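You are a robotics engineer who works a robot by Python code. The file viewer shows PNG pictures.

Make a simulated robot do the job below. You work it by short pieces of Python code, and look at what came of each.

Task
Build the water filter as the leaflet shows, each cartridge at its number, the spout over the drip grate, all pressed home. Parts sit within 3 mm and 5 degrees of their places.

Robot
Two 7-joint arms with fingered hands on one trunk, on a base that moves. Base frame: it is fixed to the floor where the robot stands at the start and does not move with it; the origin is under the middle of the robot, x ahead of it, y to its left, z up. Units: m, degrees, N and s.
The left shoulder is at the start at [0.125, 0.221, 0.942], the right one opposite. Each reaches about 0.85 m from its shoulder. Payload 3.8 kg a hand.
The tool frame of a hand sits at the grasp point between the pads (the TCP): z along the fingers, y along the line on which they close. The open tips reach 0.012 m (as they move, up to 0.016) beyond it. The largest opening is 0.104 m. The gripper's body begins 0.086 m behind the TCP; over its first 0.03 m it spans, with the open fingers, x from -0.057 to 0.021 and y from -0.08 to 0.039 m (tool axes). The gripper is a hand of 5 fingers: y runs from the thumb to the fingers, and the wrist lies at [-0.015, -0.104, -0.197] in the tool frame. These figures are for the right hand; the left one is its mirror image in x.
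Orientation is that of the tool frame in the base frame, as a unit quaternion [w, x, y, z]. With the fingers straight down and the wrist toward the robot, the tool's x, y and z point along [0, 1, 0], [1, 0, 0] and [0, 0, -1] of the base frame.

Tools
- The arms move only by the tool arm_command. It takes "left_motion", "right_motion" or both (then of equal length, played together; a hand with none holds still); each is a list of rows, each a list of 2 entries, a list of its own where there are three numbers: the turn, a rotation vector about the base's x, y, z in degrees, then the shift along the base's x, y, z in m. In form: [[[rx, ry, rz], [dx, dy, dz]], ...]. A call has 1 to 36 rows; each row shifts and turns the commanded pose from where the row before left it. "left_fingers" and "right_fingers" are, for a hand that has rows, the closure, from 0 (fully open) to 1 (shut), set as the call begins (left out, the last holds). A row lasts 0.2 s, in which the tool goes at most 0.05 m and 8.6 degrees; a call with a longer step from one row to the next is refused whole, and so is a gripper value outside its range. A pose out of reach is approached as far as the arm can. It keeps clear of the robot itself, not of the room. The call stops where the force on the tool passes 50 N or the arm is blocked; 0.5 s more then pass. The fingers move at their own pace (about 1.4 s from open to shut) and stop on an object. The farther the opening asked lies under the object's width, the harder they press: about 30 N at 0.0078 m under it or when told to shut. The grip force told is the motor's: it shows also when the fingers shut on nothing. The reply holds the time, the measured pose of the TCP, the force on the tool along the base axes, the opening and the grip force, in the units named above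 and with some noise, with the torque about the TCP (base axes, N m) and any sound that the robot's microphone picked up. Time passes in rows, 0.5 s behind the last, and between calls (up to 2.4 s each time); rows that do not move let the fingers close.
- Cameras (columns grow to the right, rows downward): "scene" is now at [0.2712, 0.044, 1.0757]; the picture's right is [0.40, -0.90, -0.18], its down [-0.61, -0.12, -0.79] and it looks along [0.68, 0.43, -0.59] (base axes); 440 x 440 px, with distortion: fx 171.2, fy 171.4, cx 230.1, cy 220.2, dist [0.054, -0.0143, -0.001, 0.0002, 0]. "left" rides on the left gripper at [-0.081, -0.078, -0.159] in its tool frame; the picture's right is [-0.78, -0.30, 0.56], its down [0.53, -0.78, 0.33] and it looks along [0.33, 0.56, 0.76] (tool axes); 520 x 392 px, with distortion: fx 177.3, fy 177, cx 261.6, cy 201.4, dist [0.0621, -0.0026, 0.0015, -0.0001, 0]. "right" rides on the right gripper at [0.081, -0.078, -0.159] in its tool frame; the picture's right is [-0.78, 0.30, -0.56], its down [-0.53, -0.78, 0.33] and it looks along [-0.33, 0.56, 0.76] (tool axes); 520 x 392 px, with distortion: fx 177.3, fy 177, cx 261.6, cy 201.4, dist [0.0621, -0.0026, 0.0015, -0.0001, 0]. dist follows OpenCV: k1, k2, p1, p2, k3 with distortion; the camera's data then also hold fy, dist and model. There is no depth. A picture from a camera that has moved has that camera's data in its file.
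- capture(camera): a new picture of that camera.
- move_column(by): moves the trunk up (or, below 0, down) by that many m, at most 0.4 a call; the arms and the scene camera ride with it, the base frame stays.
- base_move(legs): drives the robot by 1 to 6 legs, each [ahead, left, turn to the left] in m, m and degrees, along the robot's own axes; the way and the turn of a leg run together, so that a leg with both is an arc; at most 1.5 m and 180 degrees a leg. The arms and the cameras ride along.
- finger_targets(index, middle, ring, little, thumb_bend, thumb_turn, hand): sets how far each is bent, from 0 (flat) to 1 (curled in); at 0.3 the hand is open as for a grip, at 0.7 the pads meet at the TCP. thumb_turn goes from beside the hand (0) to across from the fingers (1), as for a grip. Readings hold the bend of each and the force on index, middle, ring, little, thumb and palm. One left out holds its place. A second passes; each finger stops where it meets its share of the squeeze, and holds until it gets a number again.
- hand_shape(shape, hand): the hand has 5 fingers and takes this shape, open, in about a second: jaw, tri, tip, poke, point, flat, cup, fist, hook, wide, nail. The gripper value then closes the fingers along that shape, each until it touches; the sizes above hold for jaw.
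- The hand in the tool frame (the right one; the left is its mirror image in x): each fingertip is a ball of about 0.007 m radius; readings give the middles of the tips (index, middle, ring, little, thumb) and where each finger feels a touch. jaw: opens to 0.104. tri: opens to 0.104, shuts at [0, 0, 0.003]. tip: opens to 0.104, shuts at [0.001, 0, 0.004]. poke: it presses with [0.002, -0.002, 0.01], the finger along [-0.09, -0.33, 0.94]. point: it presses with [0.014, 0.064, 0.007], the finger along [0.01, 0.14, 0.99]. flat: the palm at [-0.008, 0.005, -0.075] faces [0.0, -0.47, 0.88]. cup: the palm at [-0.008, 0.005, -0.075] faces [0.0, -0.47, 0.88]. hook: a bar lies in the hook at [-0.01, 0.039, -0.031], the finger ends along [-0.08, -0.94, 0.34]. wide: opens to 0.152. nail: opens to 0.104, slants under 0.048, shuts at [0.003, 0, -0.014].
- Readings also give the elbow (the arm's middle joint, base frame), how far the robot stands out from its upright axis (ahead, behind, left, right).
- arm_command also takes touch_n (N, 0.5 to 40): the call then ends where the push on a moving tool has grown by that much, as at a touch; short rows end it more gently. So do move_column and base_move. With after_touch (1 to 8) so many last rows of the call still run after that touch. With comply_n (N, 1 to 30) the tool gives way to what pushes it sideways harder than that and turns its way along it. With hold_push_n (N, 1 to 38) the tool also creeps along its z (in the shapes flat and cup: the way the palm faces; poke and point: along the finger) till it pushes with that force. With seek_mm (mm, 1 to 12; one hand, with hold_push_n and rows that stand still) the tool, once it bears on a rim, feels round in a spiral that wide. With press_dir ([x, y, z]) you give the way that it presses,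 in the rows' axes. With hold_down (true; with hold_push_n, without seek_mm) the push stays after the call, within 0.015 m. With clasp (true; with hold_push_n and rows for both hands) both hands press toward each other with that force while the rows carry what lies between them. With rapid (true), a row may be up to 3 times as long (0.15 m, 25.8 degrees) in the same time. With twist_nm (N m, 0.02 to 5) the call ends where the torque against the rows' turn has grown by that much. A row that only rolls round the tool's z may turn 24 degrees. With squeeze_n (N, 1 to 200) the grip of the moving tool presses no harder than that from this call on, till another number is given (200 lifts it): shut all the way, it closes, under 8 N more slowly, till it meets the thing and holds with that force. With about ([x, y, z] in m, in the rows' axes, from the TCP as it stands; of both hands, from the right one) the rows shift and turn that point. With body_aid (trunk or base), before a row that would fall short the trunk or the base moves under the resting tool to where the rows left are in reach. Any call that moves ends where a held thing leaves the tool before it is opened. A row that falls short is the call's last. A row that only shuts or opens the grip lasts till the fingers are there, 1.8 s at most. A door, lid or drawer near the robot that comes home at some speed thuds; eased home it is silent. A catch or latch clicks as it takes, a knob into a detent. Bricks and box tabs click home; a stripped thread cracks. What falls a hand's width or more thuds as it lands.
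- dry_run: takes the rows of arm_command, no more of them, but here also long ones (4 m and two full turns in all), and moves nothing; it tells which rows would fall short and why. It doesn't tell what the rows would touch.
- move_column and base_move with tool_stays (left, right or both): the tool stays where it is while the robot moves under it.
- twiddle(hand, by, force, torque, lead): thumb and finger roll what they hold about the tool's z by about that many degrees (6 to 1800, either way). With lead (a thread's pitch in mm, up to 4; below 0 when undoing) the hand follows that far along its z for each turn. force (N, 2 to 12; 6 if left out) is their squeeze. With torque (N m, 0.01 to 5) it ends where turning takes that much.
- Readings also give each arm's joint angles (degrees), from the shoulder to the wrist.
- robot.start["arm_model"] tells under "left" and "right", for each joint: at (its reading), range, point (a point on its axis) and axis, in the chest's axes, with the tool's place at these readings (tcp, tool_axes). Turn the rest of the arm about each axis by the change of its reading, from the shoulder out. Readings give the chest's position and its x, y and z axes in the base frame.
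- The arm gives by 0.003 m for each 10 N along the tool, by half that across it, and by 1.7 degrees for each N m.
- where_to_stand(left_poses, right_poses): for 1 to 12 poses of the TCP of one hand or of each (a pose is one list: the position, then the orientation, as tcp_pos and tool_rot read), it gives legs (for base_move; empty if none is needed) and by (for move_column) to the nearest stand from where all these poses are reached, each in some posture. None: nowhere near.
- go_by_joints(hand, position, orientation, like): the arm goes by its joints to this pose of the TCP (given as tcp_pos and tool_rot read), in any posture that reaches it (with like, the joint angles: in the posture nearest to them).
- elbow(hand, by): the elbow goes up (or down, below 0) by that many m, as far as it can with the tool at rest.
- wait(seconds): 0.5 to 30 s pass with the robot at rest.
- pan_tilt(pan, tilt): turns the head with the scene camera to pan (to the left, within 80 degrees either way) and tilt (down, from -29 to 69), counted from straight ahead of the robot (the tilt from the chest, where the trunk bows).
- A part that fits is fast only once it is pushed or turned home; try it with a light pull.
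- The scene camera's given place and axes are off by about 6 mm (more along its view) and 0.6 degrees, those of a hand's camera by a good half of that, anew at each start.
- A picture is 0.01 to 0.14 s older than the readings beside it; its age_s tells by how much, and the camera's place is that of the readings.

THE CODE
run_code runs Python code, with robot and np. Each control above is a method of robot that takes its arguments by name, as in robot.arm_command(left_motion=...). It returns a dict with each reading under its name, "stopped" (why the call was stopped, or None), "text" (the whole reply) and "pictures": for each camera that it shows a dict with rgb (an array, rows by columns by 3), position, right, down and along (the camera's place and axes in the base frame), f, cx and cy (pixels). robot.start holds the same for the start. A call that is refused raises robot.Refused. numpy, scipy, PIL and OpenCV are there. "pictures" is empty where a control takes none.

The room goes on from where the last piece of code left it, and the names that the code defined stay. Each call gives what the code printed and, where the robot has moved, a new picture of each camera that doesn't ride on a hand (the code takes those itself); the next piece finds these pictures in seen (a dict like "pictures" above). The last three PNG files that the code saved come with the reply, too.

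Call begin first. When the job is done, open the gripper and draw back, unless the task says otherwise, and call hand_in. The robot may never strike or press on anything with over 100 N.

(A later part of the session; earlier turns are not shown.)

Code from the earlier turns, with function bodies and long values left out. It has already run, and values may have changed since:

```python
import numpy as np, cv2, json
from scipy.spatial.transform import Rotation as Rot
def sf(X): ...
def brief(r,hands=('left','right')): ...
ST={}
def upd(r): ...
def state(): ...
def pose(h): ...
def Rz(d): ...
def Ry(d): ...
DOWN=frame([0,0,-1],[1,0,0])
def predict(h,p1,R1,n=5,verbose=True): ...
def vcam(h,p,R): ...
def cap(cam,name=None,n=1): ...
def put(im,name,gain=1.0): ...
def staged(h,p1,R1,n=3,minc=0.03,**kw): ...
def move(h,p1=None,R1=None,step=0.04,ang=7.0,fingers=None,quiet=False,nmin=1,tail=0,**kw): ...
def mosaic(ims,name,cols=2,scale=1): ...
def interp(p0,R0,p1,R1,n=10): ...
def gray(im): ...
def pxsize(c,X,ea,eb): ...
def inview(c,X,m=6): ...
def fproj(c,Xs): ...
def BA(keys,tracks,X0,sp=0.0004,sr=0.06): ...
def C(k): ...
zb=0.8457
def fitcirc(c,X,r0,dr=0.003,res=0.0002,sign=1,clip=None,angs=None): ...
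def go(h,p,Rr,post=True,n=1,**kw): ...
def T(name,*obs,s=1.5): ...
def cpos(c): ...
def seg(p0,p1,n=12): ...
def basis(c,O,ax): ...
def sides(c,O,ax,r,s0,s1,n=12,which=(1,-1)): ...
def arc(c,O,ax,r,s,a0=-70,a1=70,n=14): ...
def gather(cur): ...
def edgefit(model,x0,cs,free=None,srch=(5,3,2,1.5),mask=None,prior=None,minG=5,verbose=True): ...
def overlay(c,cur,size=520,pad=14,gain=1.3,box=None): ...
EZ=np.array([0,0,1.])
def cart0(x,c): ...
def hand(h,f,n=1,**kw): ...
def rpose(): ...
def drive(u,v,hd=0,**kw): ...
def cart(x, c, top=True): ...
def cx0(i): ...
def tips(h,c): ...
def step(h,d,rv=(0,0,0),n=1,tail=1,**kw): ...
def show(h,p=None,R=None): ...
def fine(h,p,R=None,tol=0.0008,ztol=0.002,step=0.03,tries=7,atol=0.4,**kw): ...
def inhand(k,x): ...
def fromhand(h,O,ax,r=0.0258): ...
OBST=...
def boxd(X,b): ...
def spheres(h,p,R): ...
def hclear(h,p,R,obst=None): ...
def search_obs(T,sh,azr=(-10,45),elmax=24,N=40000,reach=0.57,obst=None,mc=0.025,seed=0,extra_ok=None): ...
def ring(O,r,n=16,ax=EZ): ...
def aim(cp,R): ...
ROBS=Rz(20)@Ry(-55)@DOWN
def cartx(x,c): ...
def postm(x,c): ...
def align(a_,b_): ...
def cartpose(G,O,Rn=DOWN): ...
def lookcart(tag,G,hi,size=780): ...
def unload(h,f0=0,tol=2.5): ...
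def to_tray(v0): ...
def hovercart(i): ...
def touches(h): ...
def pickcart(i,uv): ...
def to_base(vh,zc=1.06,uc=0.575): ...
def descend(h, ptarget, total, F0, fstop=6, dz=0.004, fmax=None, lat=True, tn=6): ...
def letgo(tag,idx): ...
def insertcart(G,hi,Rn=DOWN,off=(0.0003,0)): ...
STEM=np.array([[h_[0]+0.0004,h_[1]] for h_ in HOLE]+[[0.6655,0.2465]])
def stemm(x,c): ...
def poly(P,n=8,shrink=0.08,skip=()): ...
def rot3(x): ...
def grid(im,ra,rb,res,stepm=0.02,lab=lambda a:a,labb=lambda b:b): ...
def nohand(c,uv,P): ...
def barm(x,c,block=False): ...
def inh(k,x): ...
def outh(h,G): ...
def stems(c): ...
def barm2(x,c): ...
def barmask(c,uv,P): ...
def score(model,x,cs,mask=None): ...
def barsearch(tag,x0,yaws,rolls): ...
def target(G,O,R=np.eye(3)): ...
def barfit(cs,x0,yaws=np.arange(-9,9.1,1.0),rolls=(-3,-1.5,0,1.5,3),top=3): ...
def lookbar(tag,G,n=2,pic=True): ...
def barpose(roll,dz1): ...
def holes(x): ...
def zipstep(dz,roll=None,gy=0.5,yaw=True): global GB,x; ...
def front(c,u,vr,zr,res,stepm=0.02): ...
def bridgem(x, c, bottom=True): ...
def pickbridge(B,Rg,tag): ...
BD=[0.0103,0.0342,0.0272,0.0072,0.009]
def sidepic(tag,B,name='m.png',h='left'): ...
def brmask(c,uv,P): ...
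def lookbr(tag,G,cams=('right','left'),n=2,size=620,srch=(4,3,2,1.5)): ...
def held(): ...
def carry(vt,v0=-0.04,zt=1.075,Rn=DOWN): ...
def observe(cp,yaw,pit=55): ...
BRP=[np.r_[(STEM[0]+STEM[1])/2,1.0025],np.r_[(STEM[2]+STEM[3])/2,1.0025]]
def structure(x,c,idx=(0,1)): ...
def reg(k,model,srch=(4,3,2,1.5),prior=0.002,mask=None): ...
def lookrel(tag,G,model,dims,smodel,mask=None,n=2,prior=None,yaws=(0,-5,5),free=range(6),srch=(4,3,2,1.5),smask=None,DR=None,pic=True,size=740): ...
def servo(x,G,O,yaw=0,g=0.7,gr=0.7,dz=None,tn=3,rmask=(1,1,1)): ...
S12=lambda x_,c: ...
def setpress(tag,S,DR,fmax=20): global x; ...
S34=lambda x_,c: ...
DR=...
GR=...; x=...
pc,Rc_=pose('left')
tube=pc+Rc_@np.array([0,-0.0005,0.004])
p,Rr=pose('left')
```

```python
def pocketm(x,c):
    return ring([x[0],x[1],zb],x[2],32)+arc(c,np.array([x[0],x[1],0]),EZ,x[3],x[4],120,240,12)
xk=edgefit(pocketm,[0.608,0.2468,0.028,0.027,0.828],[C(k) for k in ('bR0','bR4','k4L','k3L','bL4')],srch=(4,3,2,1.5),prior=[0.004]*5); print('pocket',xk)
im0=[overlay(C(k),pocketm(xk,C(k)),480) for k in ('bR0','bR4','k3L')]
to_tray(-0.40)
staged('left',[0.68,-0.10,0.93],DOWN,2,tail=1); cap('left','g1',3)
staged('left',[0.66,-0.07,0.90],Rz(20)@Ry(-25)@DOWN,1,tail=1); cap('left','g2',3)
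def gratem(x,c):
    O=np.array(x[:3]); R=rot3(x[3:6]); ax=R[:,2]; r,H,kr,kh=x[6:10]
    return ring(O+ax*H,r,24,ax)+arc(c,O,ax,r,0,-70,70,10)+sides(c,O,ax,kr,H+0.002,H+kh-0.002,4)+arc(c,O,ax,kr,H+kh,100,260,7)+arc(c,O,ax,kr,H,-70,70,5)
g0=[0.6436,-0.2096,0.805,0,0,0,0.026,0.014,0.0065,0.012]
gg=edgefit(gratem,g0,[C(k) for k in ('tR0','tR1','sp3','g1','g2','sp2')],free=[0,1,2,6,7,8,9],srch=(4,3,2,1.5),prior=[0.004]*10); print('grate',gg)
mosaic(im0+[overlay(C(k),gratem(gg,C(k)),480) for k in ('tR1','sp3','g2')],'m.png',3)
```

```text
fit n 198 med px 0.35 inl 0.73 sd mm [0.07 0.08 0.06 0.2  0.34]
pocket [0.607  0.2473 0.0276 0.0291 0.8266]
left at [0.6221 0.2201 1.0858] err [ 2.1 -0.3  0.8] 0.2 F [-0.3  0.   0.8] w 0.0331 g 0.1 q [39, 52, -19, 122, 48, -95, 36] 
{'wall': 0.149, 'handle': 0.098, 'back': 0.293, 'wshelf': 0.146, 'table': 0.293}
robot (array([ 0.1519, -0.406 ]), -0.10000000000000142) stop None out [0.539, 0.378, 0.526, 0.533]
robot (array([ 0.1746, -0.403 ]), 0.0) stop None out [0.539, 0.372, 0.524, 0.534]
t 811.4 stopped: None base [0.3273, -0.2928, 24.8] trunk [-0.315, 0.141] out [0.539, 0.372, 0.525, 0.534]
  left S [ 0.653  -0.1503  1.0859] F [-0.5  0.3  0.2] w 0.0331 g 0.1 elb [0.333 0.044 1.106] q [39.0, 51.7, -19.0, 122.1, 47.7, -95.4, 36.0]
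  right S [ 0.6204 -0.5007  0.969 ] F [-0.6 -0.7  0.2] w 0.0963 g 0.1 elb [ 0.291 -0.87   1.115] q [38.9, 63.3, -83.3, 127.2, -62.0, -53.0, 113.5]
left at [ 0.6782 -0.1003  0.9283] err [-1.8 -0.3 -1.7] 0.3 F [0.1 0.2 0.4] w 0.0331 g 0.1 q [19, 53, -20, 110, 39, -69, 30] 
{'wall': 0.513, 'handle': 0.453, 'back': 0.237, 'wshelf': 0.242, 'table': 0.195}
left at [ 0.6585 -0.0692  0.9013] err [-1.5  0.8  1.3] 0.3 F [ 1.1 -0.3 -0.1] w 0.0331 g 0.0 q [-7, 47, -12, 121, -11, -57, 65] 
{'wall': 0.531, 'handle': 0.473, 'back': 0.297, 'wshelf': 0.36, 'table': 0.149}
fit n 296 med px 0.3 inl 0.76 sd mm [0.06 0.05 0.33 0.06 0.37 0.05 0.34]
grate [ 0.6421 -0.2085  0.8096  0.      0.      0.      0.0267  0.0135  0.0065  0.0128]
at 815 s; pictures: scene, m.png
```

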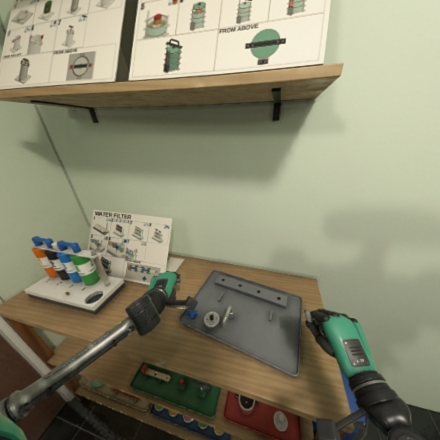

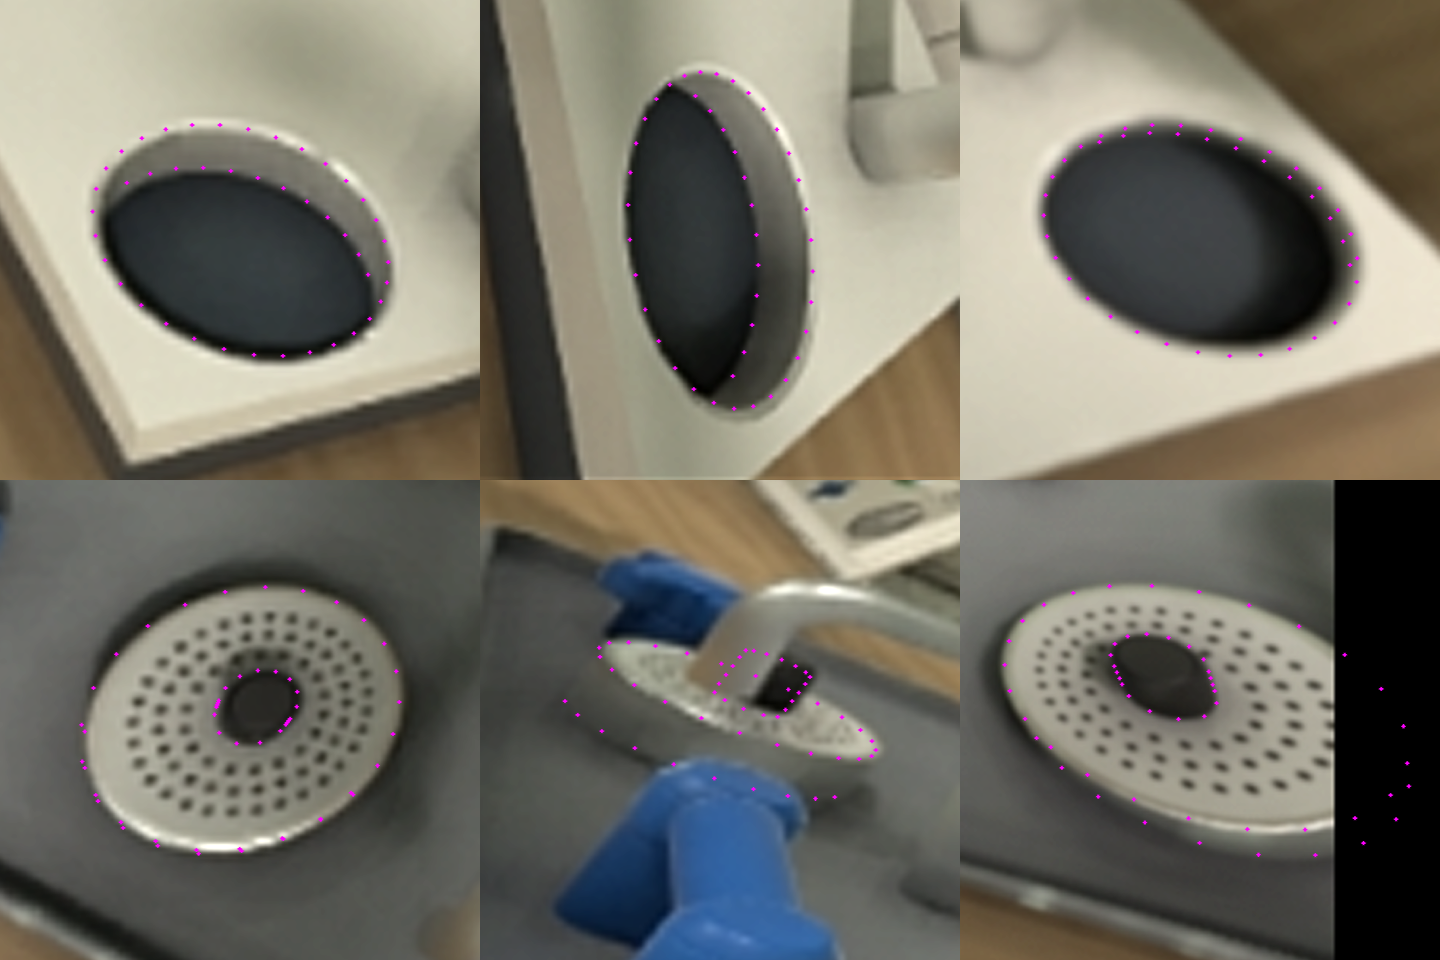

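```python
GD=[0.0267,0.018,0.0065,0.0133]; GT=np.array([0.6421,-0.2085,0.805,0,0,0]+GD)
OBT={'table':OBST['table'],'tray':([0.555,-0.52,0],[0.88,-0.08,0.82]),'spout':([0.605,-0.285,0],[0.695,-0.25,0.88])}
Rr=Rz(12)@Ry(-55)@DOWN; pr=aim([0.44,-0.33,0.895],Rr); print(pr,hclear('right',pr,Rr,OBT),fproj(vcam('right',pr,Rr),np.array([[0.642,-0.2085,0.83],[0.643,-0.135,0.83],[0.678,-0.27,0.83]])))
staged('left',[0.642,-0.18,0.92],DOWN,1,fingers=0.72)
staged('right',pr+[0,-0.02,0.04],Rr,2); move('right',pr,Rr,touch_n=4,step=0.015,tail=1)
fine('left',[GT[0],GT[1],0.868],DOWN,tries=3,step=0.015,touch_n=3)
state(); cap('right','g3R',3); cap('left','g3L',3)
for kk,fr in ((('g3L',),[0,1]),(('g3R','g3L'),[0,1,2,7,9])):
    gg=edgefit(gratem,GT,[C(k) for k in kk],free=fr,srch=(3,2,1.5),prior=[0.004]*10,mask=brmask); print(gg)
mosaic([overlay(C(k),gratem(gg,C(k))+tips('left',C(k))[:2]+tips('left',C(k))[4:],700,pad=20,gain=1.2) for k in ('g3R','g3L')],'m.png')
```

```text
[ 0.628  -0.3728  0.8677] 0.03437402789227743 [[ 99.9042 175.0554]
 [ 16.1408 126.78  ]
 [171.5136 206.1766]]
left at [ 0.6447 -0.1786  0.9176] err [ 2.7  1.4 -2.4] 0.6 F [0.1 0.3 0. ] w 0.0277 g 0.0 q [18, 45, -24, 120, 27, -78, 38] 
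{'wall': 0.542, 'handle': 0.482, 'back': 0.27, 'wshelf': 0.264, 'table': 0.184}
right at [ 0.6285 -0.3936  0.9045] err [ 0.5 -0.8 -3.2] 0.5 F [-0.3 -0.2  0.1] w 0.0963 g 0.2 q [34, 34, -85, 108, -63, -67, 103] 
{'wall': 0.949, 'handle': 0.892, 'back': 0.366, 'wshelf': 0.424, 'table': 0.099}
right at [ 0.6312 -0.3747  0.8698] err [ 3.2 -1.9  2.1] 0.5 F [0.5 0.6 0.9] w 0.0963 g 0.0 q [33, 28, -87, 99, -66, -67, 107] 
left at [ 0.6415 -0.2085  0.8688] err [-0.6 -0.   0.8] rot [-0.2  0.   0.2] F [-0.4 -0.2  0.2] M [0.01 0.   0.02] w 0.0277 g 0.1 q [15, 41, -30, 116, 19, -73, 41] clr 0.133 
fit n 47 med px 0.4 inl 0.64 sd mm [0.16 0.2 ]
[ 0.6412 -0.2079  0.805   0.      0.      0.      0.0267  0.018   0.0065  0.0133]
fit n 92 med px 0.42 inl 0.55 sd mm [0.28 0.2  0.2  0.18 0.24]
[ 0.6406 -0.2107  0.8064  0.      0.      0.      0.0267  0.0172  0.0065  0.0136]
at 825 s; pictures: scene, m.png
```

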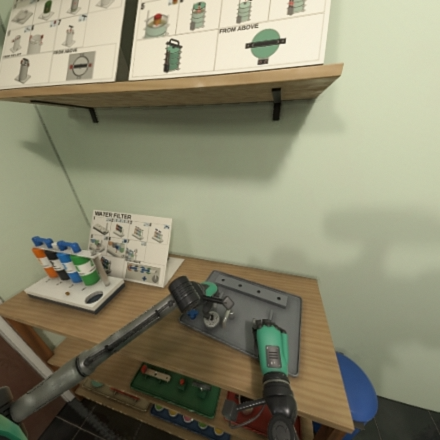

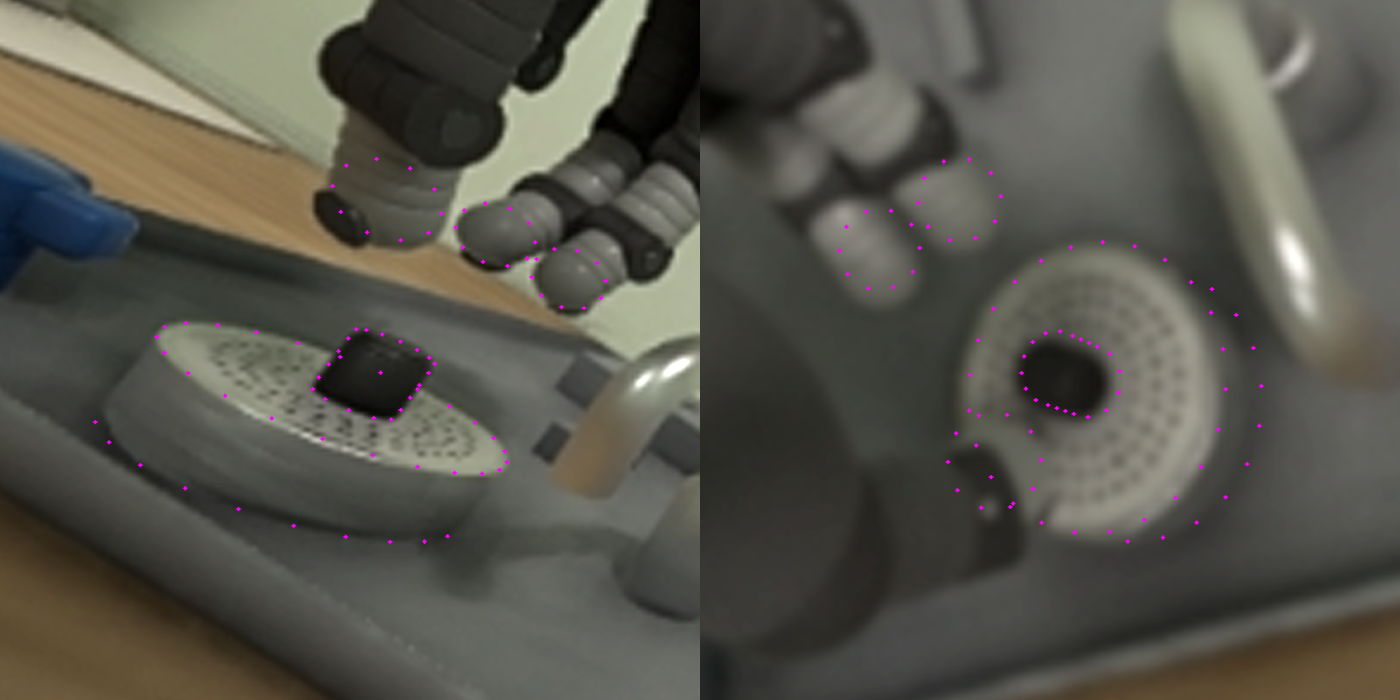

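```python
r=fine('left',[0.6415,-0.2087,0.848],DOWN,tries=3,step=0.01,touch_n=3)
r=fine('left',[0.6415,-0.2087,0.8365],DOWN,step=0.006,touch_n=3,ztol=0.0007,tol=0.001,tries=10)
hand('left',0.82,squeeze_n=6); hand('left',1.0,n=4,squeeze_n=6); print(touches('left'))
GT[:3]=[0.6412,-0.2092,0.8056]
def lookg(tag,G,model,dims,mask=brmask,free=(0,1,2,3,4)):
    cs=[]
    for cam in ('right','left'): cap(cam,tag+cam[0].upper(),2); cs.append(C(tag+cam[0].upper()))
    x=edgefit(model,outh('left',G)+list(dims),cs,free=list(free),srch=(4,3,2,1.5),prior=[0.003]*3+[0.08]*3+[0.003]*len(dims),mask=mask,verbose=False)
    print('t',ST['time_s'],x[:3],np.degrees(x[3:6]).round(1),'w',ST['left_gripper_width'],ST['left_finger forces'],touches('left'))
    mosaic([overlay(c,model(x,c),700,pad=20,gain=1.2) for c in cs],'m.png'); return x,inh(tag+'L',x)
p,Rr=pose('left'); GG=(Rr.T@(GT[:3]-p),Rr.T)
def gratem(x,c):
    O=np.array(x[:3]); R=rot3(x[3:6]); ax=R[:,2]; r,H,kr,kh=x[6:10]
    cur=ring(O+ax*H,r,28,ax)+arc(c,O,ax,kr,H,-70,70,5)+sides(c,O,ax,kr,H+0.001,H+0.005,2)
    if c['cam']=='right': cur+=sides(c,O,ax,r,0.005,H-0.002,4)+arc(c,O,ax,r-0.002,0.0,-60,60,12)
    return cur
if ST['left_finger forces'][4]>2:
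    step('left',[0,0,0.007],n=2,tail=1,touch_n=4)
    for i in range(3): upd(robot.wait(seconds=2)); x,GG=lookg('g4',GG,gratem,GD)
```

```text
left at [ 0.6412 -0.2095  0.8491] err [-0.3 -0.8  1.1] rot [-0.1 -0.1  0.1] F [-0.4  0.1 -0.3] M [-0.02  0.01 -0.02] w 0.0277 g 0.0 q [14, 40, -30, 113, 17, -70, 41] clr 0.113 
left at [ 0.6414 -0.2092  0.8371] err [-0.1 -0.5  0.6] rot [ 0.  -0.3  0.2] F [-0.6 -0.4  1.2] M [-0.01 -0.   -0.06] w 0.0277 g 0.1 q [14, 40, -32, 112, 16, -68, 42] clr 0.102 
left closure 0.82 w 0.0182 g 0.0 ff [0.0, 0.1, 0.0, 0.0, 0.0, 0.0] F [-0.8 -0.2  0.2] stop None
   tips [[-8.7, 16.7, 4.5], [8.8, 16.4, 4.1], [24.8, -6.5, -55.3], [36.7, -8.4, -61.9], [0.4, -17.0, 3.5]] bend [0.62, 0.63, 0.95, 0.96, 0.63, 1.0]
left closure 1.0 w 0.0046 g 3.9 ff [2.1, 4.2, 0.1, 0.1, 4.4, 0.1] F [ 0.1 -0.6 -0.6] stop None
   tips [[-9.4, 8.3, 4.6], [8.3, 10.0, 4.9], [25.0, -6.8, -61.2], [36.3, -7.9, -67.1], [-0.9, -11.6, 3.5]] bend [0.69, 0.67, 0.99, 1.0, 0.68, 1.0]
['left_touch: [[-0.0035, 0.0056, 0.0034], [0.0065, 0.0064, 0.0043], -, -, [0.001, -0.006, 0.0029]]']
t 836.2 [ 0.6417 -0.2122  0.8122] [-2.   0.9  0. ] w 0.0045 [2.1, 4.0, 0.0, 0.0, 4.6, 0.0] ['left_touch: [[-0.0042, 0.0052, 0.0035], [0.0048, 0.0067, 0.0038], -, -, [0.001, -0.0064, 0.0042]]']
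t 838.2 [ 0.6416 -0.2123  0.8122] [-2.1  0.9  0. ] w 0.0045 [2.1, 4.0, 0.0, 0.1, 4.5, 0.1] ['left_touch: [[-0.0042, 0.0054, 0.0036], [0.0053, 0.0066, 0.0049], -, -, [0.0011, -0.0059, 0.0028]]']
t 840.2 [ 0.6416 -0.2122  0.8121] [-2.1  1.1  0. ] w 0.0045 [2.0, 4.0, 0.0, 0.1, 4.5, 0.1] ['left_touch: [[-0.0035, 0.0055, 0.0046], [0.0046, 0.0057, 0.0038], -, -, [0.0008, -0.0058, 0.0027]]']
at 840 s; pictures: scene, m.png
```

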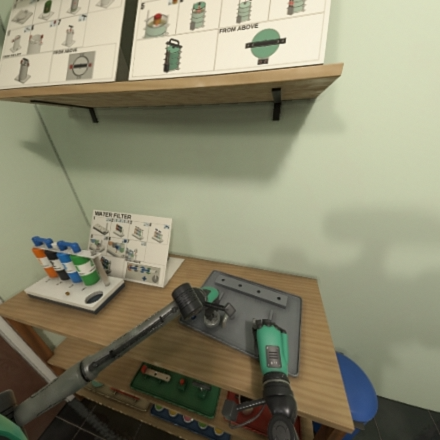

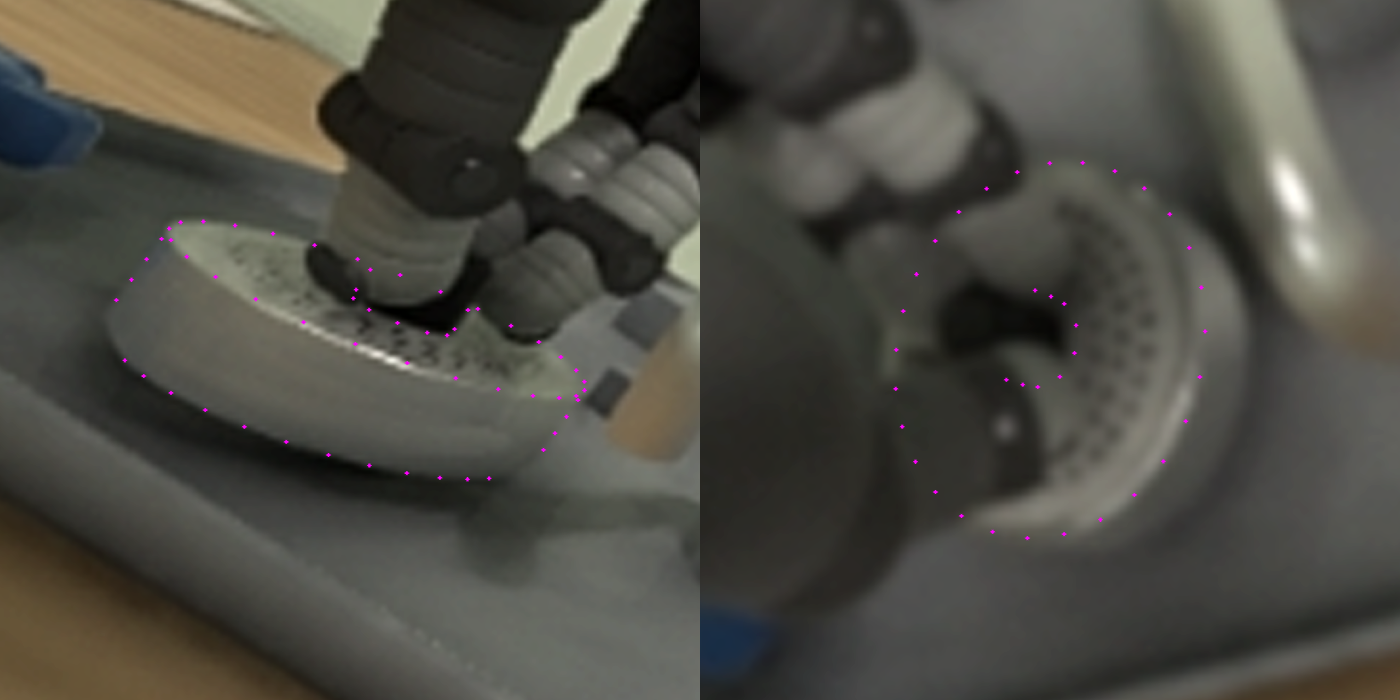

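```python
def handcaps(w):
    s=np.clip((w-0.008)/0.024,-0.2,3); L_=lambda a_,b_: a_+(b_-a_)*s; cp=[]
    for x0_,x1_ in ((-0.0085,-0.013),(0.0085,0.009)):
        P=[[x0_,L_(0.011,0.023),0.004],[x0_,L_(0.026,0.040),-0.010],[(x0_+x1_)/2,L_(0.035,0.048),-0.036],[x1_,0.036,-0.085]]
        cp+=[(P[0],P[1],0.009),(P[1],P[2],0.0105),(P[2],P[3],0.0115)]
    for x0_,z0_ in ((0.026,-0.04),(0.044,-0.05)):
        cp+=[([x0_,0.022,z0_],[x0_+0.002,0.034,-0.087],0.0125),([x0_,0.022,z0_],[x0_-0.003,-0.008,z0_-0.008],0.011)]
    P=[[0,L_(-0.013,-0.023),0.003],[-0.002,L_(-0.022,-0.033),-0.017],[-0.004,L_(-0.034,-0.039),-0.052],[-0.006,-0.025,-0.095]]
    cp+=[(P[0],P[1],0.010),(P[1],P[2],0.012),(P[2],P[3],0.018)]
    for x0_ in (-0.008,0.015,0.04): cp.append(([x0_,0.03,-0.09],[0.015+(x0_-0.015)*0.5,-0.05,-0.13],0.02))
    cp+=[([0.015,-0.06,-0.14],[0.015,-0.104,-0.197],0.048),([-0.081,-0.078,-0.159],[-0.09,-0.09,-0.175],0.03),([-0.081,-0.085,-0.17],[-0.02,-0.08,-0.165],0.012)]
    P=np.vstack([np.linspace(a_,b_,6) for a_,b_,_ in cp]); return P,np.repeat([c_[2] for c_ in cp],6)
def cyl(X,u,v,r,z1): return np.hypot(np.maximum(np.hypot(X[:,0]-u,X[:,1]-v)-r,0),np.maximum(X[:,2]-z1,0))
def fclear(p,R,w):
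    P,rad=handcaps(w); X=p+P@R.T
    d={'post':cyl(X,*STEM[4],0.009,1.022),'cart':np.min([cyl(X,*s_,0.0255,0.997) for s_ in STEM[:4]],0),'bar':boxd(X,([0.650,0.230,0.996],[0.681,0.524,1.003])),'bridge':boxd(X,([0.655,0.309,1.0],[0.677,0.517,1.037]))}
    return {k:round(float((v_-rad).min())*1000,1) for k,v_ in d.items()}
PK=np.array([0.607,0.2473])
for yaw in (30,40,50,60,70):
    Rr=Rz(yaw)@DOWN; ds=[fclear(np.r_[PK,z_],Rr,0.026) for z_ in (0.859,0.88,0.91,0.94)]
    print(yaw,{k:min(d_[k] for d_ in ds) for k in ds[0]})
```

```text
30 {'post': -0.5, 'cart': 11.7, 'bar': -10.0, 'bridge': 23.7}
40 {'post': 4.4, 'cart': 10.6, 'bar': -7.6, 'bridge': 24.8}
50 {'post': 9.0, 'cart': 11.9, 'bar': -3.9, 'bridge': 26.1}
60 {'post': 14.1, 'cart': 10.5, 'bar': 0.8, 'bridge': 25.0}
70 {'post': 19.5, 'cart': 10.5, 'bar': 5.2, 'bridge': 24.1}
at 840 s; pictures: none, as the robot has not moved
```

```python
R65=Rz(65)@DOWN
for z_ in (0.859,0.875,0.89): print(z_,fclear(np.r_[PK,z_],R65,0.008),fclear(np.r_[PK,z_],R65,0.026))
def held(): 
    ff=ST['left_finger forces']; ok=ff[4]>1.5 and ST['left_gripper_width']>0.002
    if not ok: print('GRIP LOST?',ff,ST['left_gripper_width'])
    return ok
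(u0,vv),_=rpose(); p,Rr=pose('left')
move('left',[p[0],p[1]+0.004,0.925],Rr,step=0.012,touch_n=3,tail=1)
pr,Rq=pose('right'); move('right',[pr[0],pr[1]-0.03,0.97],Rq,quiet=True); move('right',[0.60,vv-0.14,0.97],ROBS,quiet=True)
if held() and staged('left',[0.61,vv+0.20,0.925],Rz(40)@DOWN,3,step=0.025):
    drive(0.145,vv); drive(0.145,-0.06); state(); brief(ST); print(held(),touches('left'))
    predict('left',[0.575,0.19,0.89],R65); predict('left',np.r_[PK,0.859],R65)
```

```text
0.859 {'post': 16.8, 'cart': 16.7, 'bar': 30.4, 'bridge': 49.5} {'post': 16.8, 'cart': 10.2, 'bar': 30.4, 'bridge': 49.5}
0.875 {'post': 16.8, 'cart': 16.7, 'bar': 18.6, 'bridge': 38.7} {'post': 16.8, 'cart': 10.2, 'bar': 18.6, 'bridge': 38.7}
0.89 {'post': 16.8, 'cart': 16.7, 'bar': 8.1, 'bridge': 31.2} {'post': 16.8, 'cart': 10.2, 'bar': 8.1, 'bridge': 31.2}
left at [ 0.6417 -0.2038  0.9249] err [-1.8  2.8 -0.1] 0.1 F [ 0.5 -0.2 -0.5] w 0.0054 g 6.3 q [19, 42, -27, 121, 24, -81, 40] 
left at [ 0.6118 -0.2045  0.9264] err [ 1.8 -1.4  1.4] 0.4 F [-0.1 -0.2 -0.6] w 0.0054 g 6.1 q [20, 30, -32, 122, -1, -109, 72] 
{'wall': 0.611, 'handle': 0.551, 'back': 0.3, 'wshelf': 0.268, 'table': 0.19}
robot (array([ 0.1416, -0.4016]), -0.1999999999999993) stop None out [0.481, 0.377, 0.423, 0.559]
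robot (array([ 0.1439, -0.0555]), 0.5) stop None out [0.481, 0.378, 0.424, 0.558]
t 853.7 stopped: None base [0.154, 0.0097, 25.3] trunk [-0.315, 0.141] out [0.481, 0.378, 0.423, 0.559]
  left S [0.5805 0.1487 0.9243] F [ 0.7  1.1 -1.1] w 0.0054 g 5.8 elb [0.268 0.298 0.999] q [20.2, 29.5, -32.1, 122.0, -1.2, -108.9, 71.4]
  right S [ 0.5714 -0.1889  0.9736] F [-0.3 -0.1 -0.5] w 0.0963 g 0.1 elb [ 0.238 -0.544  1.148] q [33.9, 73.1, -81.0, 131.2, -69.1, -51.4, 121.5]
True ['left_touch: [[-0.0043, 0.0048, 0.0041], [0.0056, 0.0056, 0.0035], -, -, [0.0007, -0.0059, 0.0039]]']
pred left [  15.   21.  -25.  114.  -14. -114.   81.] err 0.0 {'wall': 0.264, 'handle': 0.204, 'back': 0.3, 'wshelf': 0.288, 'table': 0.155}
pred left [  17.   29.  -24.  105.   -5. -104.   84.] err 0.0 {'wall': 0.257, 'handle': 0.197, 'back': 0.268, 'wshelf': 0.29, 'table': 0.124}
at 854 s; pictures: scene
```

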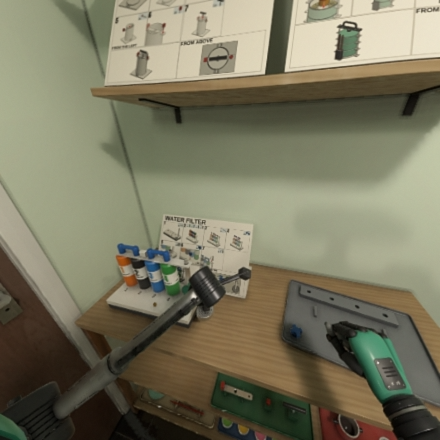

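```python
r=upd(robot.move_column(by=0.06,tool_stays='both')); brief(r)
def pathclear(p,R,w): 
    ds=[fclear(a_,b_,w) for a_,b_ in interp(*pose('left'),np.array(p),R,8)]; return min(min(d_.values()) for d_ in ds)
def gof(p,R,w,minc=5,**kw):
    c_=pathclear(p,R,w)
    if c_<minc: print('path clearance',c_,'not moving'); return False
    r=fine('left',p,R,**kw); return not r['stopped']
ok=gof([0.575,0.19,0.89],R65,0.008,tries=1,step=0.015,touch_n=3) and gof(np.r_[PK,0.887],R65,0.008,tries=3,step=0.01,touch_n=3)
Rr=Rz(30)@Ry(-55)@DOWN; pr=aim([0.41,0.03,0.905],Rr); print(pr,hclear('right',pr,Rr),fproj(vcam('right',pr,Rr),np.r_[PK,0.85][None]))
staged('right',[0.59,-0.06,0.91],Rr,1); move('right',pr,Rr,touch_n=4,step=0.015,tail=1); state()
def pocketS(x,c):
    d=np.array(x[:3]); O=np.r_[PK,zb]+d
    if c['cam']=='right': return arc(c,O,EZ,0.0282,0,-100,100,20)+sides(c,np.r_[STEM[4],0]+d,EZ,0.009,0.90,0.98,8)+poly(np.array([[0.5705,0.30,zb],[0.5705,0.2125,zb],[0.66,0.2125,zb]])+d,10,skip=(2,))
    return arc(c,O,EZ,0.0278,0,-110,110,24)+poly(np.array([[0.5705,0.30,zb],[0.5705,0.2125,zb],[0.70,0.2125,zb]])+d,10,skip=(2,))
cap('right','g5R',3); cap('left','g5L',3); x=np.array(outh('left',GG)+GD)
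mosaic([overlay(C(k),gratem(x,C(k))+pocketS([0,0,0],C(k)),740,pad=10,gain=1.2) for k in ('g5R','g5L')],'m.png')
```

```text
t 855.4 stopped: None base [0.154, 0.0097, 25.3] trunk [-0.375, 0.081] out [0.482, 0.378, 0.425, 0.543]
  left S [0.5821 0.1481 0.9237] F [-0.1  1.4  0. ] w 0.0054 g 6.3 elb [0.246 0.3   1.053] q [15.3, 29.5, -34.9, 114.3, -3.5, -99.2, 74.9]
  right S [ 0.5717 -0.189   0.9731] F [-0.8  0.2  0. ] w 0.0963 g 0.0 elb [ 0.237 -0.527  1.178] q [30.6, 65.8, -84.3, 119.3, -77.2, -52.8, 128.4]
left at [0.5733 0.1905 0.8916] err [-1.7  0.5  1.6] rot [ 0.5 -0.1  0.2] F [-0.2 -0.  -0.4] M [-0.01  0.    0.  ] w 0.0054 g 6.1 q [13, 24, -31, 106, -11, -106, 90] clr 0.156 
left at [0.6066 0.2476 0.8858] err [-0.4  0.3 -1.2] rot [-0.3  0.2  0.1] F [0.5 0.4 0.1] M [ 0.02 -0.01  0.02] w 0.0057 g 6.1 q [16, 28, -26, 99, -6, -99, 86] clr 0.151 
[0.602  0.0473 0.8777] 0.06356981584983366 [[118.7993 161.0029]]
right at [ 0.5915 -0.0629  0.914 ] err [ 1.5 -2.9  4. ] 0.2 F [ 0.2 -0.7  0. ] w 0.0963 g 0.0 q [33, 42, -87, 99, -82, -47, 129] 
{'wall': 0.681, 'handle': 0.623, 'back': 0.392, 'wshelf': 0.419, 'table': 0.109}
right at [0.5995 0.0502 0.877 ] err [-2.5  2.8 -0.7] 0.1 F [-0.7  0.8  0.3] w 0.0963 g 0.0 q [32, 20, -88, 80, -82, -48, 125]
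at 869 s; pictures: scene, m.png
```

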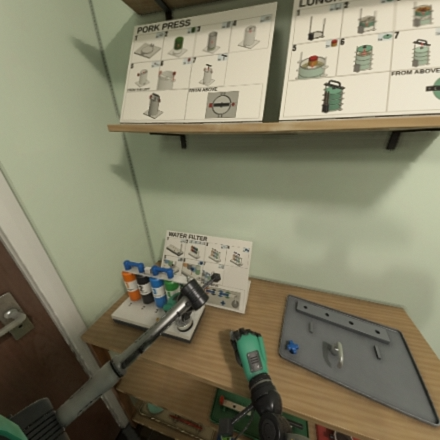

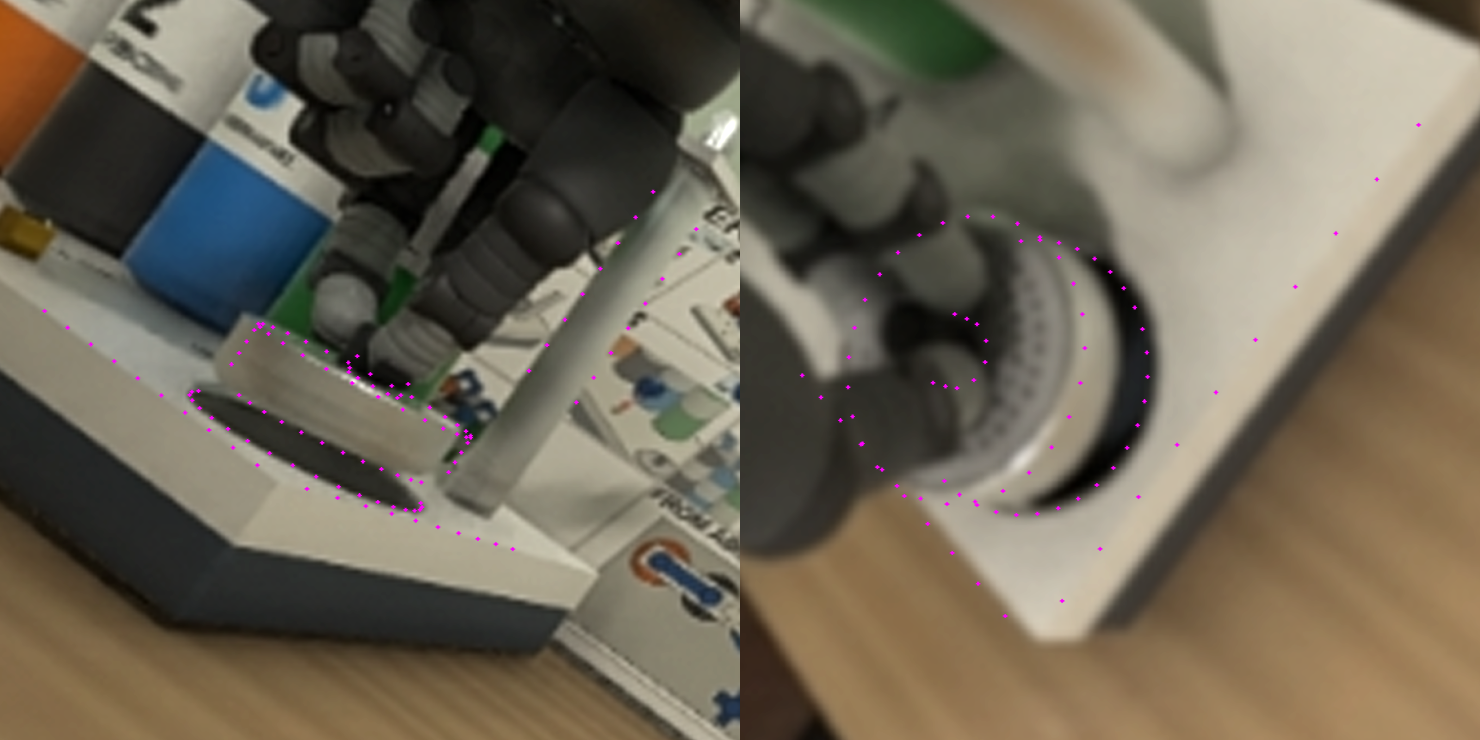

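```python
def pocketS(x,c):
    d=np.array(x[:3]); O=np.r_[PK,zb]+d
    if c['cam']=='right': return ring(O,0.0275,36)
    return arc(c,O,EZ,0.0276,0,-60,60,20)
def gmask(c,uv,P): return np.ones(len(uv),bool) if c['cam']!='left' else uv[:,0]>272
def gratem(x,c):
    O=np.array(x[:3]); R=rot3(x[3:6]); ax=R[:,2]; r,H,kr,kh=x[6:10]
    if c['cam']=='right': return arc(c,O,ax,r,H,-80,80,14)+sides(c,O,ax,r,0.005,H-0.002,5)+arc(c,O,ax,r-0.002,0.0,-60,60,12)
    return arc(c,O,ax,r-0.0012,H,-100,100,18)+arc(c,O,ax,r,0.002,-55,55,16)
x,GG,DR=lookrel('g6',GG,gratem,GD,pocketS,gmask,yaws=(0,),free=(0,1,2,3,4),srch=(5,4,3,2,1.5))
```

```text
t 869.1 sc 1844 [0.606  0.2478 0.8554] [-4.7 -2.2 65. ] reg [[-4.3, -4.4, 1.0], [1.9, -1.2, -0.6]] w 0.0057 F [-0.3  0.1 -0.2]
at 869 s; pictures: m.png
```

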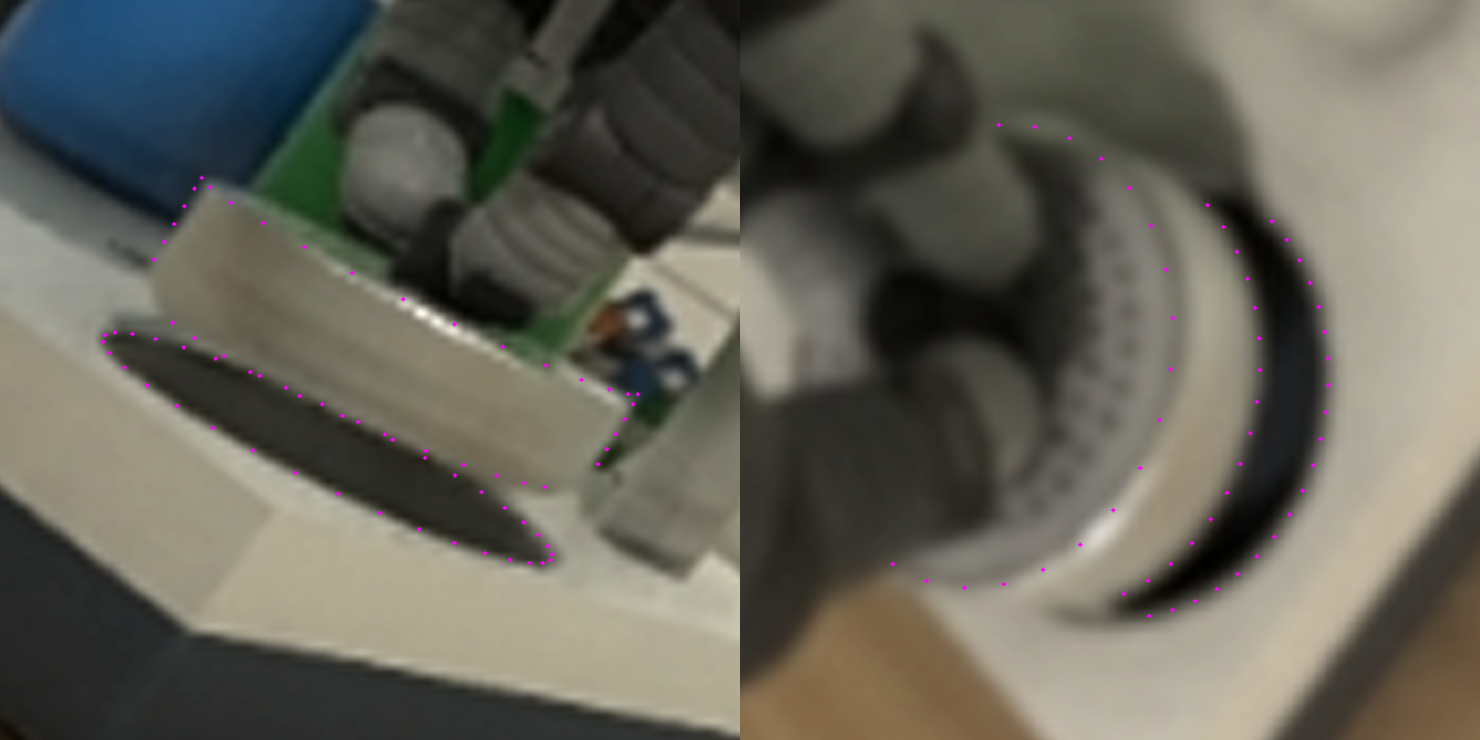

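```python
def servo2(x,G,O,g=0.55,gr=0.6,dz=0.0,tn=3,yawerr=0.0):
    p,Rr=pose('left'); rv=Rot.from_matrix(align(rot3(x[3:6])[:,2],EZ)).as_rotvec()*gr+EZ*np.radians(yawerr); e=np.r_[(np.array(O[:2])-x[:2])*g,-dz]
    arm=Rr@G[0]; e=e+arm-rot3(rv)@arm
    n=max(1,int(np.ceil(np.linalg.norm(e)/0.006)),int(np.ceil(np.degrees(np.linalg.norm(rv))/3)))
    r=step('left',e,rv=np.degrees(rv),n=n,tail=1,touch_n=tn)
    if r['stopped']: print('STOP',r['stopped'][:90])
    return r
def tilt(x): a_=rot3(x[3:6])[:,2]; return np.degrees(a_[:2]).round(1)
print(tilt(x)); DR['right']=np.array([-0.0005,-0.0005,0])
for it,dz in enumerate((0.0,0.003,0.003)):
    r=servo2(x,GG,PK,dz=dz,gr=0.7); x,GG,_=lookrel('g7',GG,gratem,GD,pocketS,gmask,yaws=(0,),free=(0,1,2,3,4),DR=DR); print('    tilt',tilt(x),'off',((x[:2]-PK)*1000).round(1),fclear(*pose('left'),0.008))
    if r['stopped']: break
```

```text
[-4.1  2.6]
  t 869.9 sc 1911 [0.605  0.2473 0.8556] [ 1.5  2.5 65. ] reg [[-0.5, -0.5, 0.0], [1.9, -1.2, -0.6]] w 0.0057 F [-0.3 -0.1 -0.2]
    tilt [2.7 0.1] off [-2. -0.] {'post': 8.2, 'cart': 16.1, 'bar': 5.4, 'bridge': 32.8}
  t 870.5 sc 1923 [0.6072 0.2466 0.8519] [-0.9  2.5 65. ] reg [[-0.5, -0.5, 0.0], [1.9, -1.2, -0.6]] w 0.0057 F [0.3 0.9 0.2]
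    tilt [1.5 2. ] off [ 0.2 -0.7] {'post': 11.3, 'cart': 18.4, 'bar': 8.3, 'bridge': 34.9}
  t 871.2 sc 1523 [0.6049 0.2453 0.8429] [-1.4  7.1 65. ] reg [[-0.5, -0.5, 0.0], [1.9, -1.2, -0.6]] w 0.0057 F [ 0.1  0.3 -0.5]
    tilt [5.  4.7] off [-2.1 -2. ] {'post': 12.3, 'cart': 22.2, 'bar': 12.8, 'bridge': 40.0}
at 871 s; pictures: scene, m.png
```

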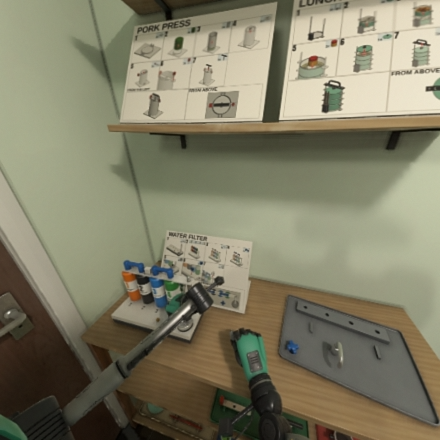

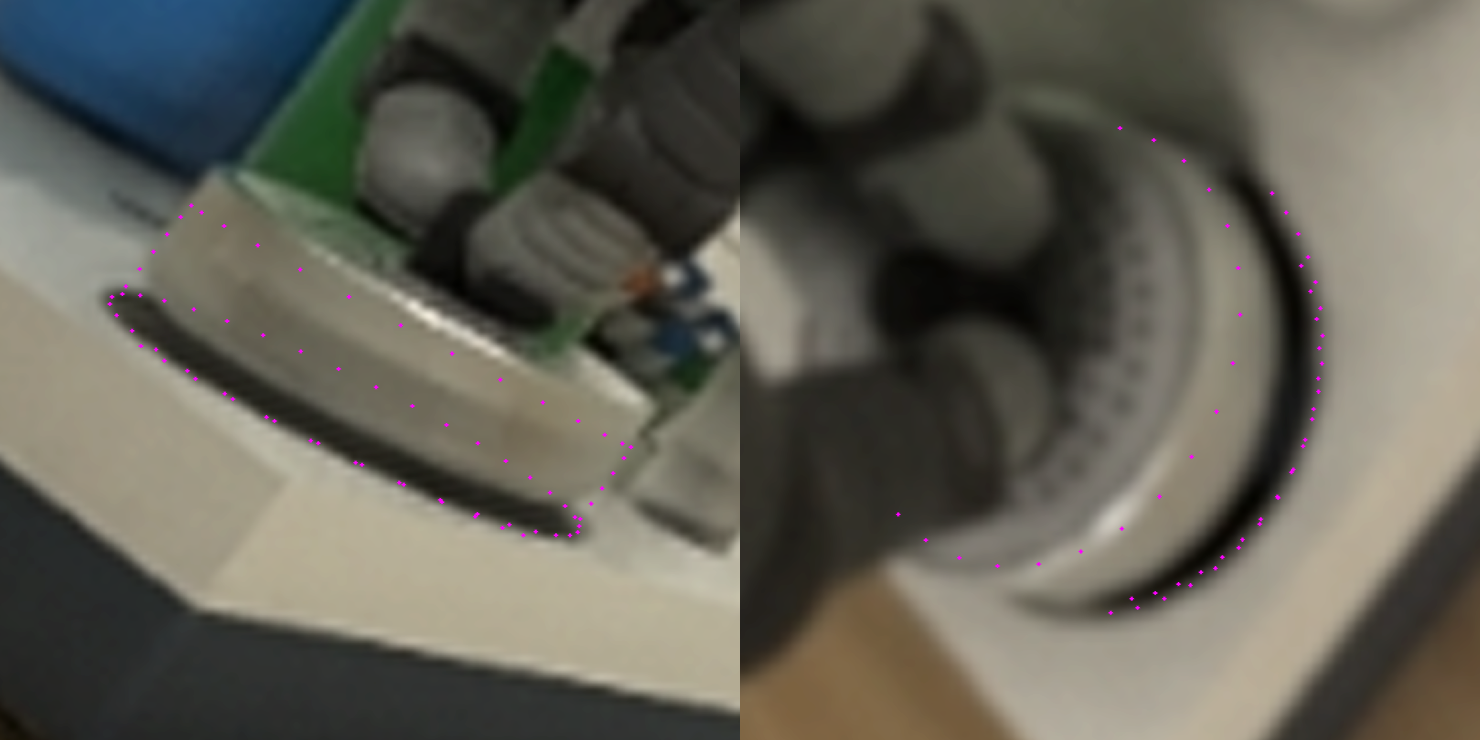

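```python
cs=[C('g7R'),C('g7L')]; xs=np.array([PK[0],PK[1],0.849,0,0,np.radians(65)]+GD)
x=edgefit(gratem,xs,cs,free=(0,1,2,3,4),srch=(2,1.5,1.5),prior=[0.002]*3+[0.04]*3+[0.003]*4,mask=gmask); print(x[:3],tilt(x),((x[:2]-PK)*1000).round(1))
xr=x.copy(); xr[:3]+=DR['left']; GG=inh('g7L',xr); print(GG[0]); show('left')
mosaic([overlay(c,gratem(x,c),700,pad=12,gain=1.2) for c in cs],'m.png')
```

```text
Traceback (most recent call last):
  File "code111", line 3, in <module>
    x=edgefit(gratem,xs,cs,free=(0,1,2,3,4),srch=(2,1.5,1.5),prior=[0.002]*3+[0.04]*3+[0.003]*4,mask=gmask); print(x[:3],tilt(x),((x[:2]-PK)*1000).round(1))
  File "code29", line 34, in edgefit
    s=least_squares(f,x[free],loss='cauchy',x_scale=1e-3); x[free]=s.x
                      ~^^^^^^
IndexError: too many indices for array: array is 1-dimensional, but 5 were indexed
at 871 s; pictures: none, as the robot has not moved
```

```python
x=edgefit(gratem,xs,cs,free=[0,1,2,3,4],srch=(2,1.5,1.5),prior=[0.002]*3+[0.04]*3+[0.003]*4,mask=gmask); print(x[:3],tilt(x),((x[:2]-PK)*1000).round(1))
xr=x.copy(); xr[:3]+=DR['left']; GG=inh('g7L',xr); print(GG[0]); show('left')
mosaic([overlay(c,gratem(x,c),700,pad=12,gain=1.2) for c in cs],'m.png')
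```

```text
fit n 61 med px 0.23 inl 0.72 sd mm [ 0.23  0.23  0.31  9.78 14.08]
[0.6063 0.2473 0.8494] [0.  0.4] [-0.7 -0. ]
[-0.0007  0.0003  0.032 ]
left at [0.6076 0.2445 0.8807]   F [ 0.1  0.3 -0.5] M [ 0.   -0.02 -0.01] w 0.0057 g 6.1 q [17, 27, -28, 97, -9, -99, 86] clr 0.145
at 871 s; pictures: m.png
```

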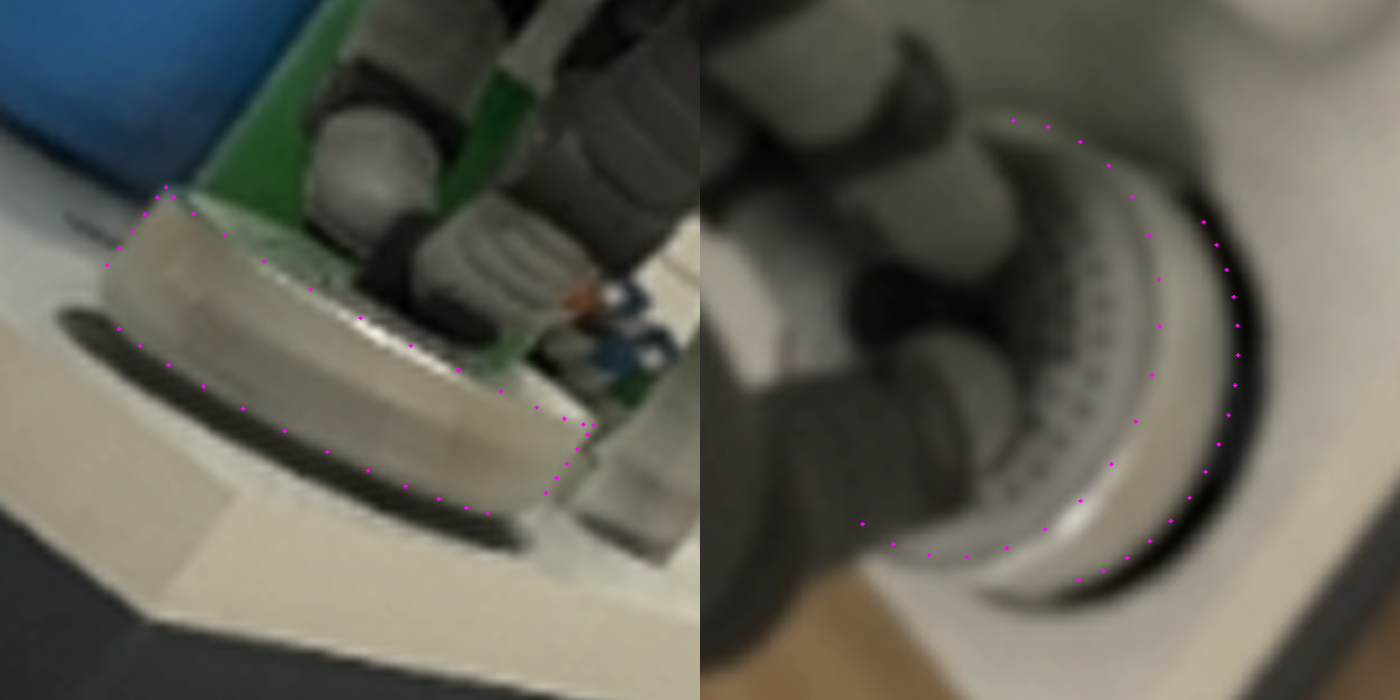

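```python
pt=pose('left')[0]+[0.0005,0,0]
d=descend('left',pt,0.024,np.array([0,0,-0.3]),fstop=2.5,dz=0.003,tn=3); print(d,touches('left'))
cap('right','g8R',2); cap('left','g8L',2); x=np.array(outh('left',GG)+GD); print(x[:3])
def zoom(k,P,hw,size=700,cur=None,gain=1.2):
    c=C(k); uv=fproj(c,np.array([P],float))[0]; return overlay(c,cur or [seg([0.5,0,0],[0.5,0,0.001],2)],size,box=(uv[0],uv[1],hw),gain=gain)
mosaic([zoom('g8R',np.r_[PK,0.85],38),zoom('g8L',np.r_[PK,0.85],45)],'m.png')
```

```text
d 3.9 xy [0.7 0.2] F [ 0.5 -1.1 -0.6] M [-0.03  0.    0.03] w 0.0057 
  d 7.3 xy [1.4 0.9] F [-0.1  0.4 -0.5] M [ 0.    0.03 -0.01] w 0.0057 
  d 9.9 xy [ 0.4 -1.1] F [-0.1  0.4  1.1] M [-0.05  0.01 -0.02] w 0.0057 
  d 12.8 xy [-0.8  0.1] F [-0.4 -0.4  0.7] M [-0.04 -0.01  0.01] w 0.0057 
  d 15.9 xy [0.  1.1] F [ 0.7 -0.2  0.9] M [-0.04 -0.01  0.04] w 0.0057 
  d 18.3 xy [-0.9 -0. ] F [0.4 0.4 0.8] M [ 0.   -0.02 -0.06] w 0.0058 
  d 22.6 xy [-0.1 -1. ] F [1.1 1.  2.2] M [ 0.01 -0.03  0.02] w 0.0058 
  >> stopped in row 3 (left hand): the force on the tool changed by as much as was asked; the commanded pose now lies on the row's line, as far along as the tool got
  d 22.8 xy [ 0.1 -1.1] F [-0.2 -0.   2. ] M [-0.04  0.03  0.  ] w 0.006 stopped in row 3 (left hand): the force on the tool changed by as much as was asked; the commanded pose now lies on the row's line, as far along as the tool got
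0.022800000000000042 ['left_touch: [[-0.0052, 0.0049, 0.0031], [0.0058, 0.0062, 0.0039], -, -, [0.0018, -0.005, 0.0035]]']
[0.6089 0.245  0.826 ]
at 879 s; pictures: scene, m.png
```

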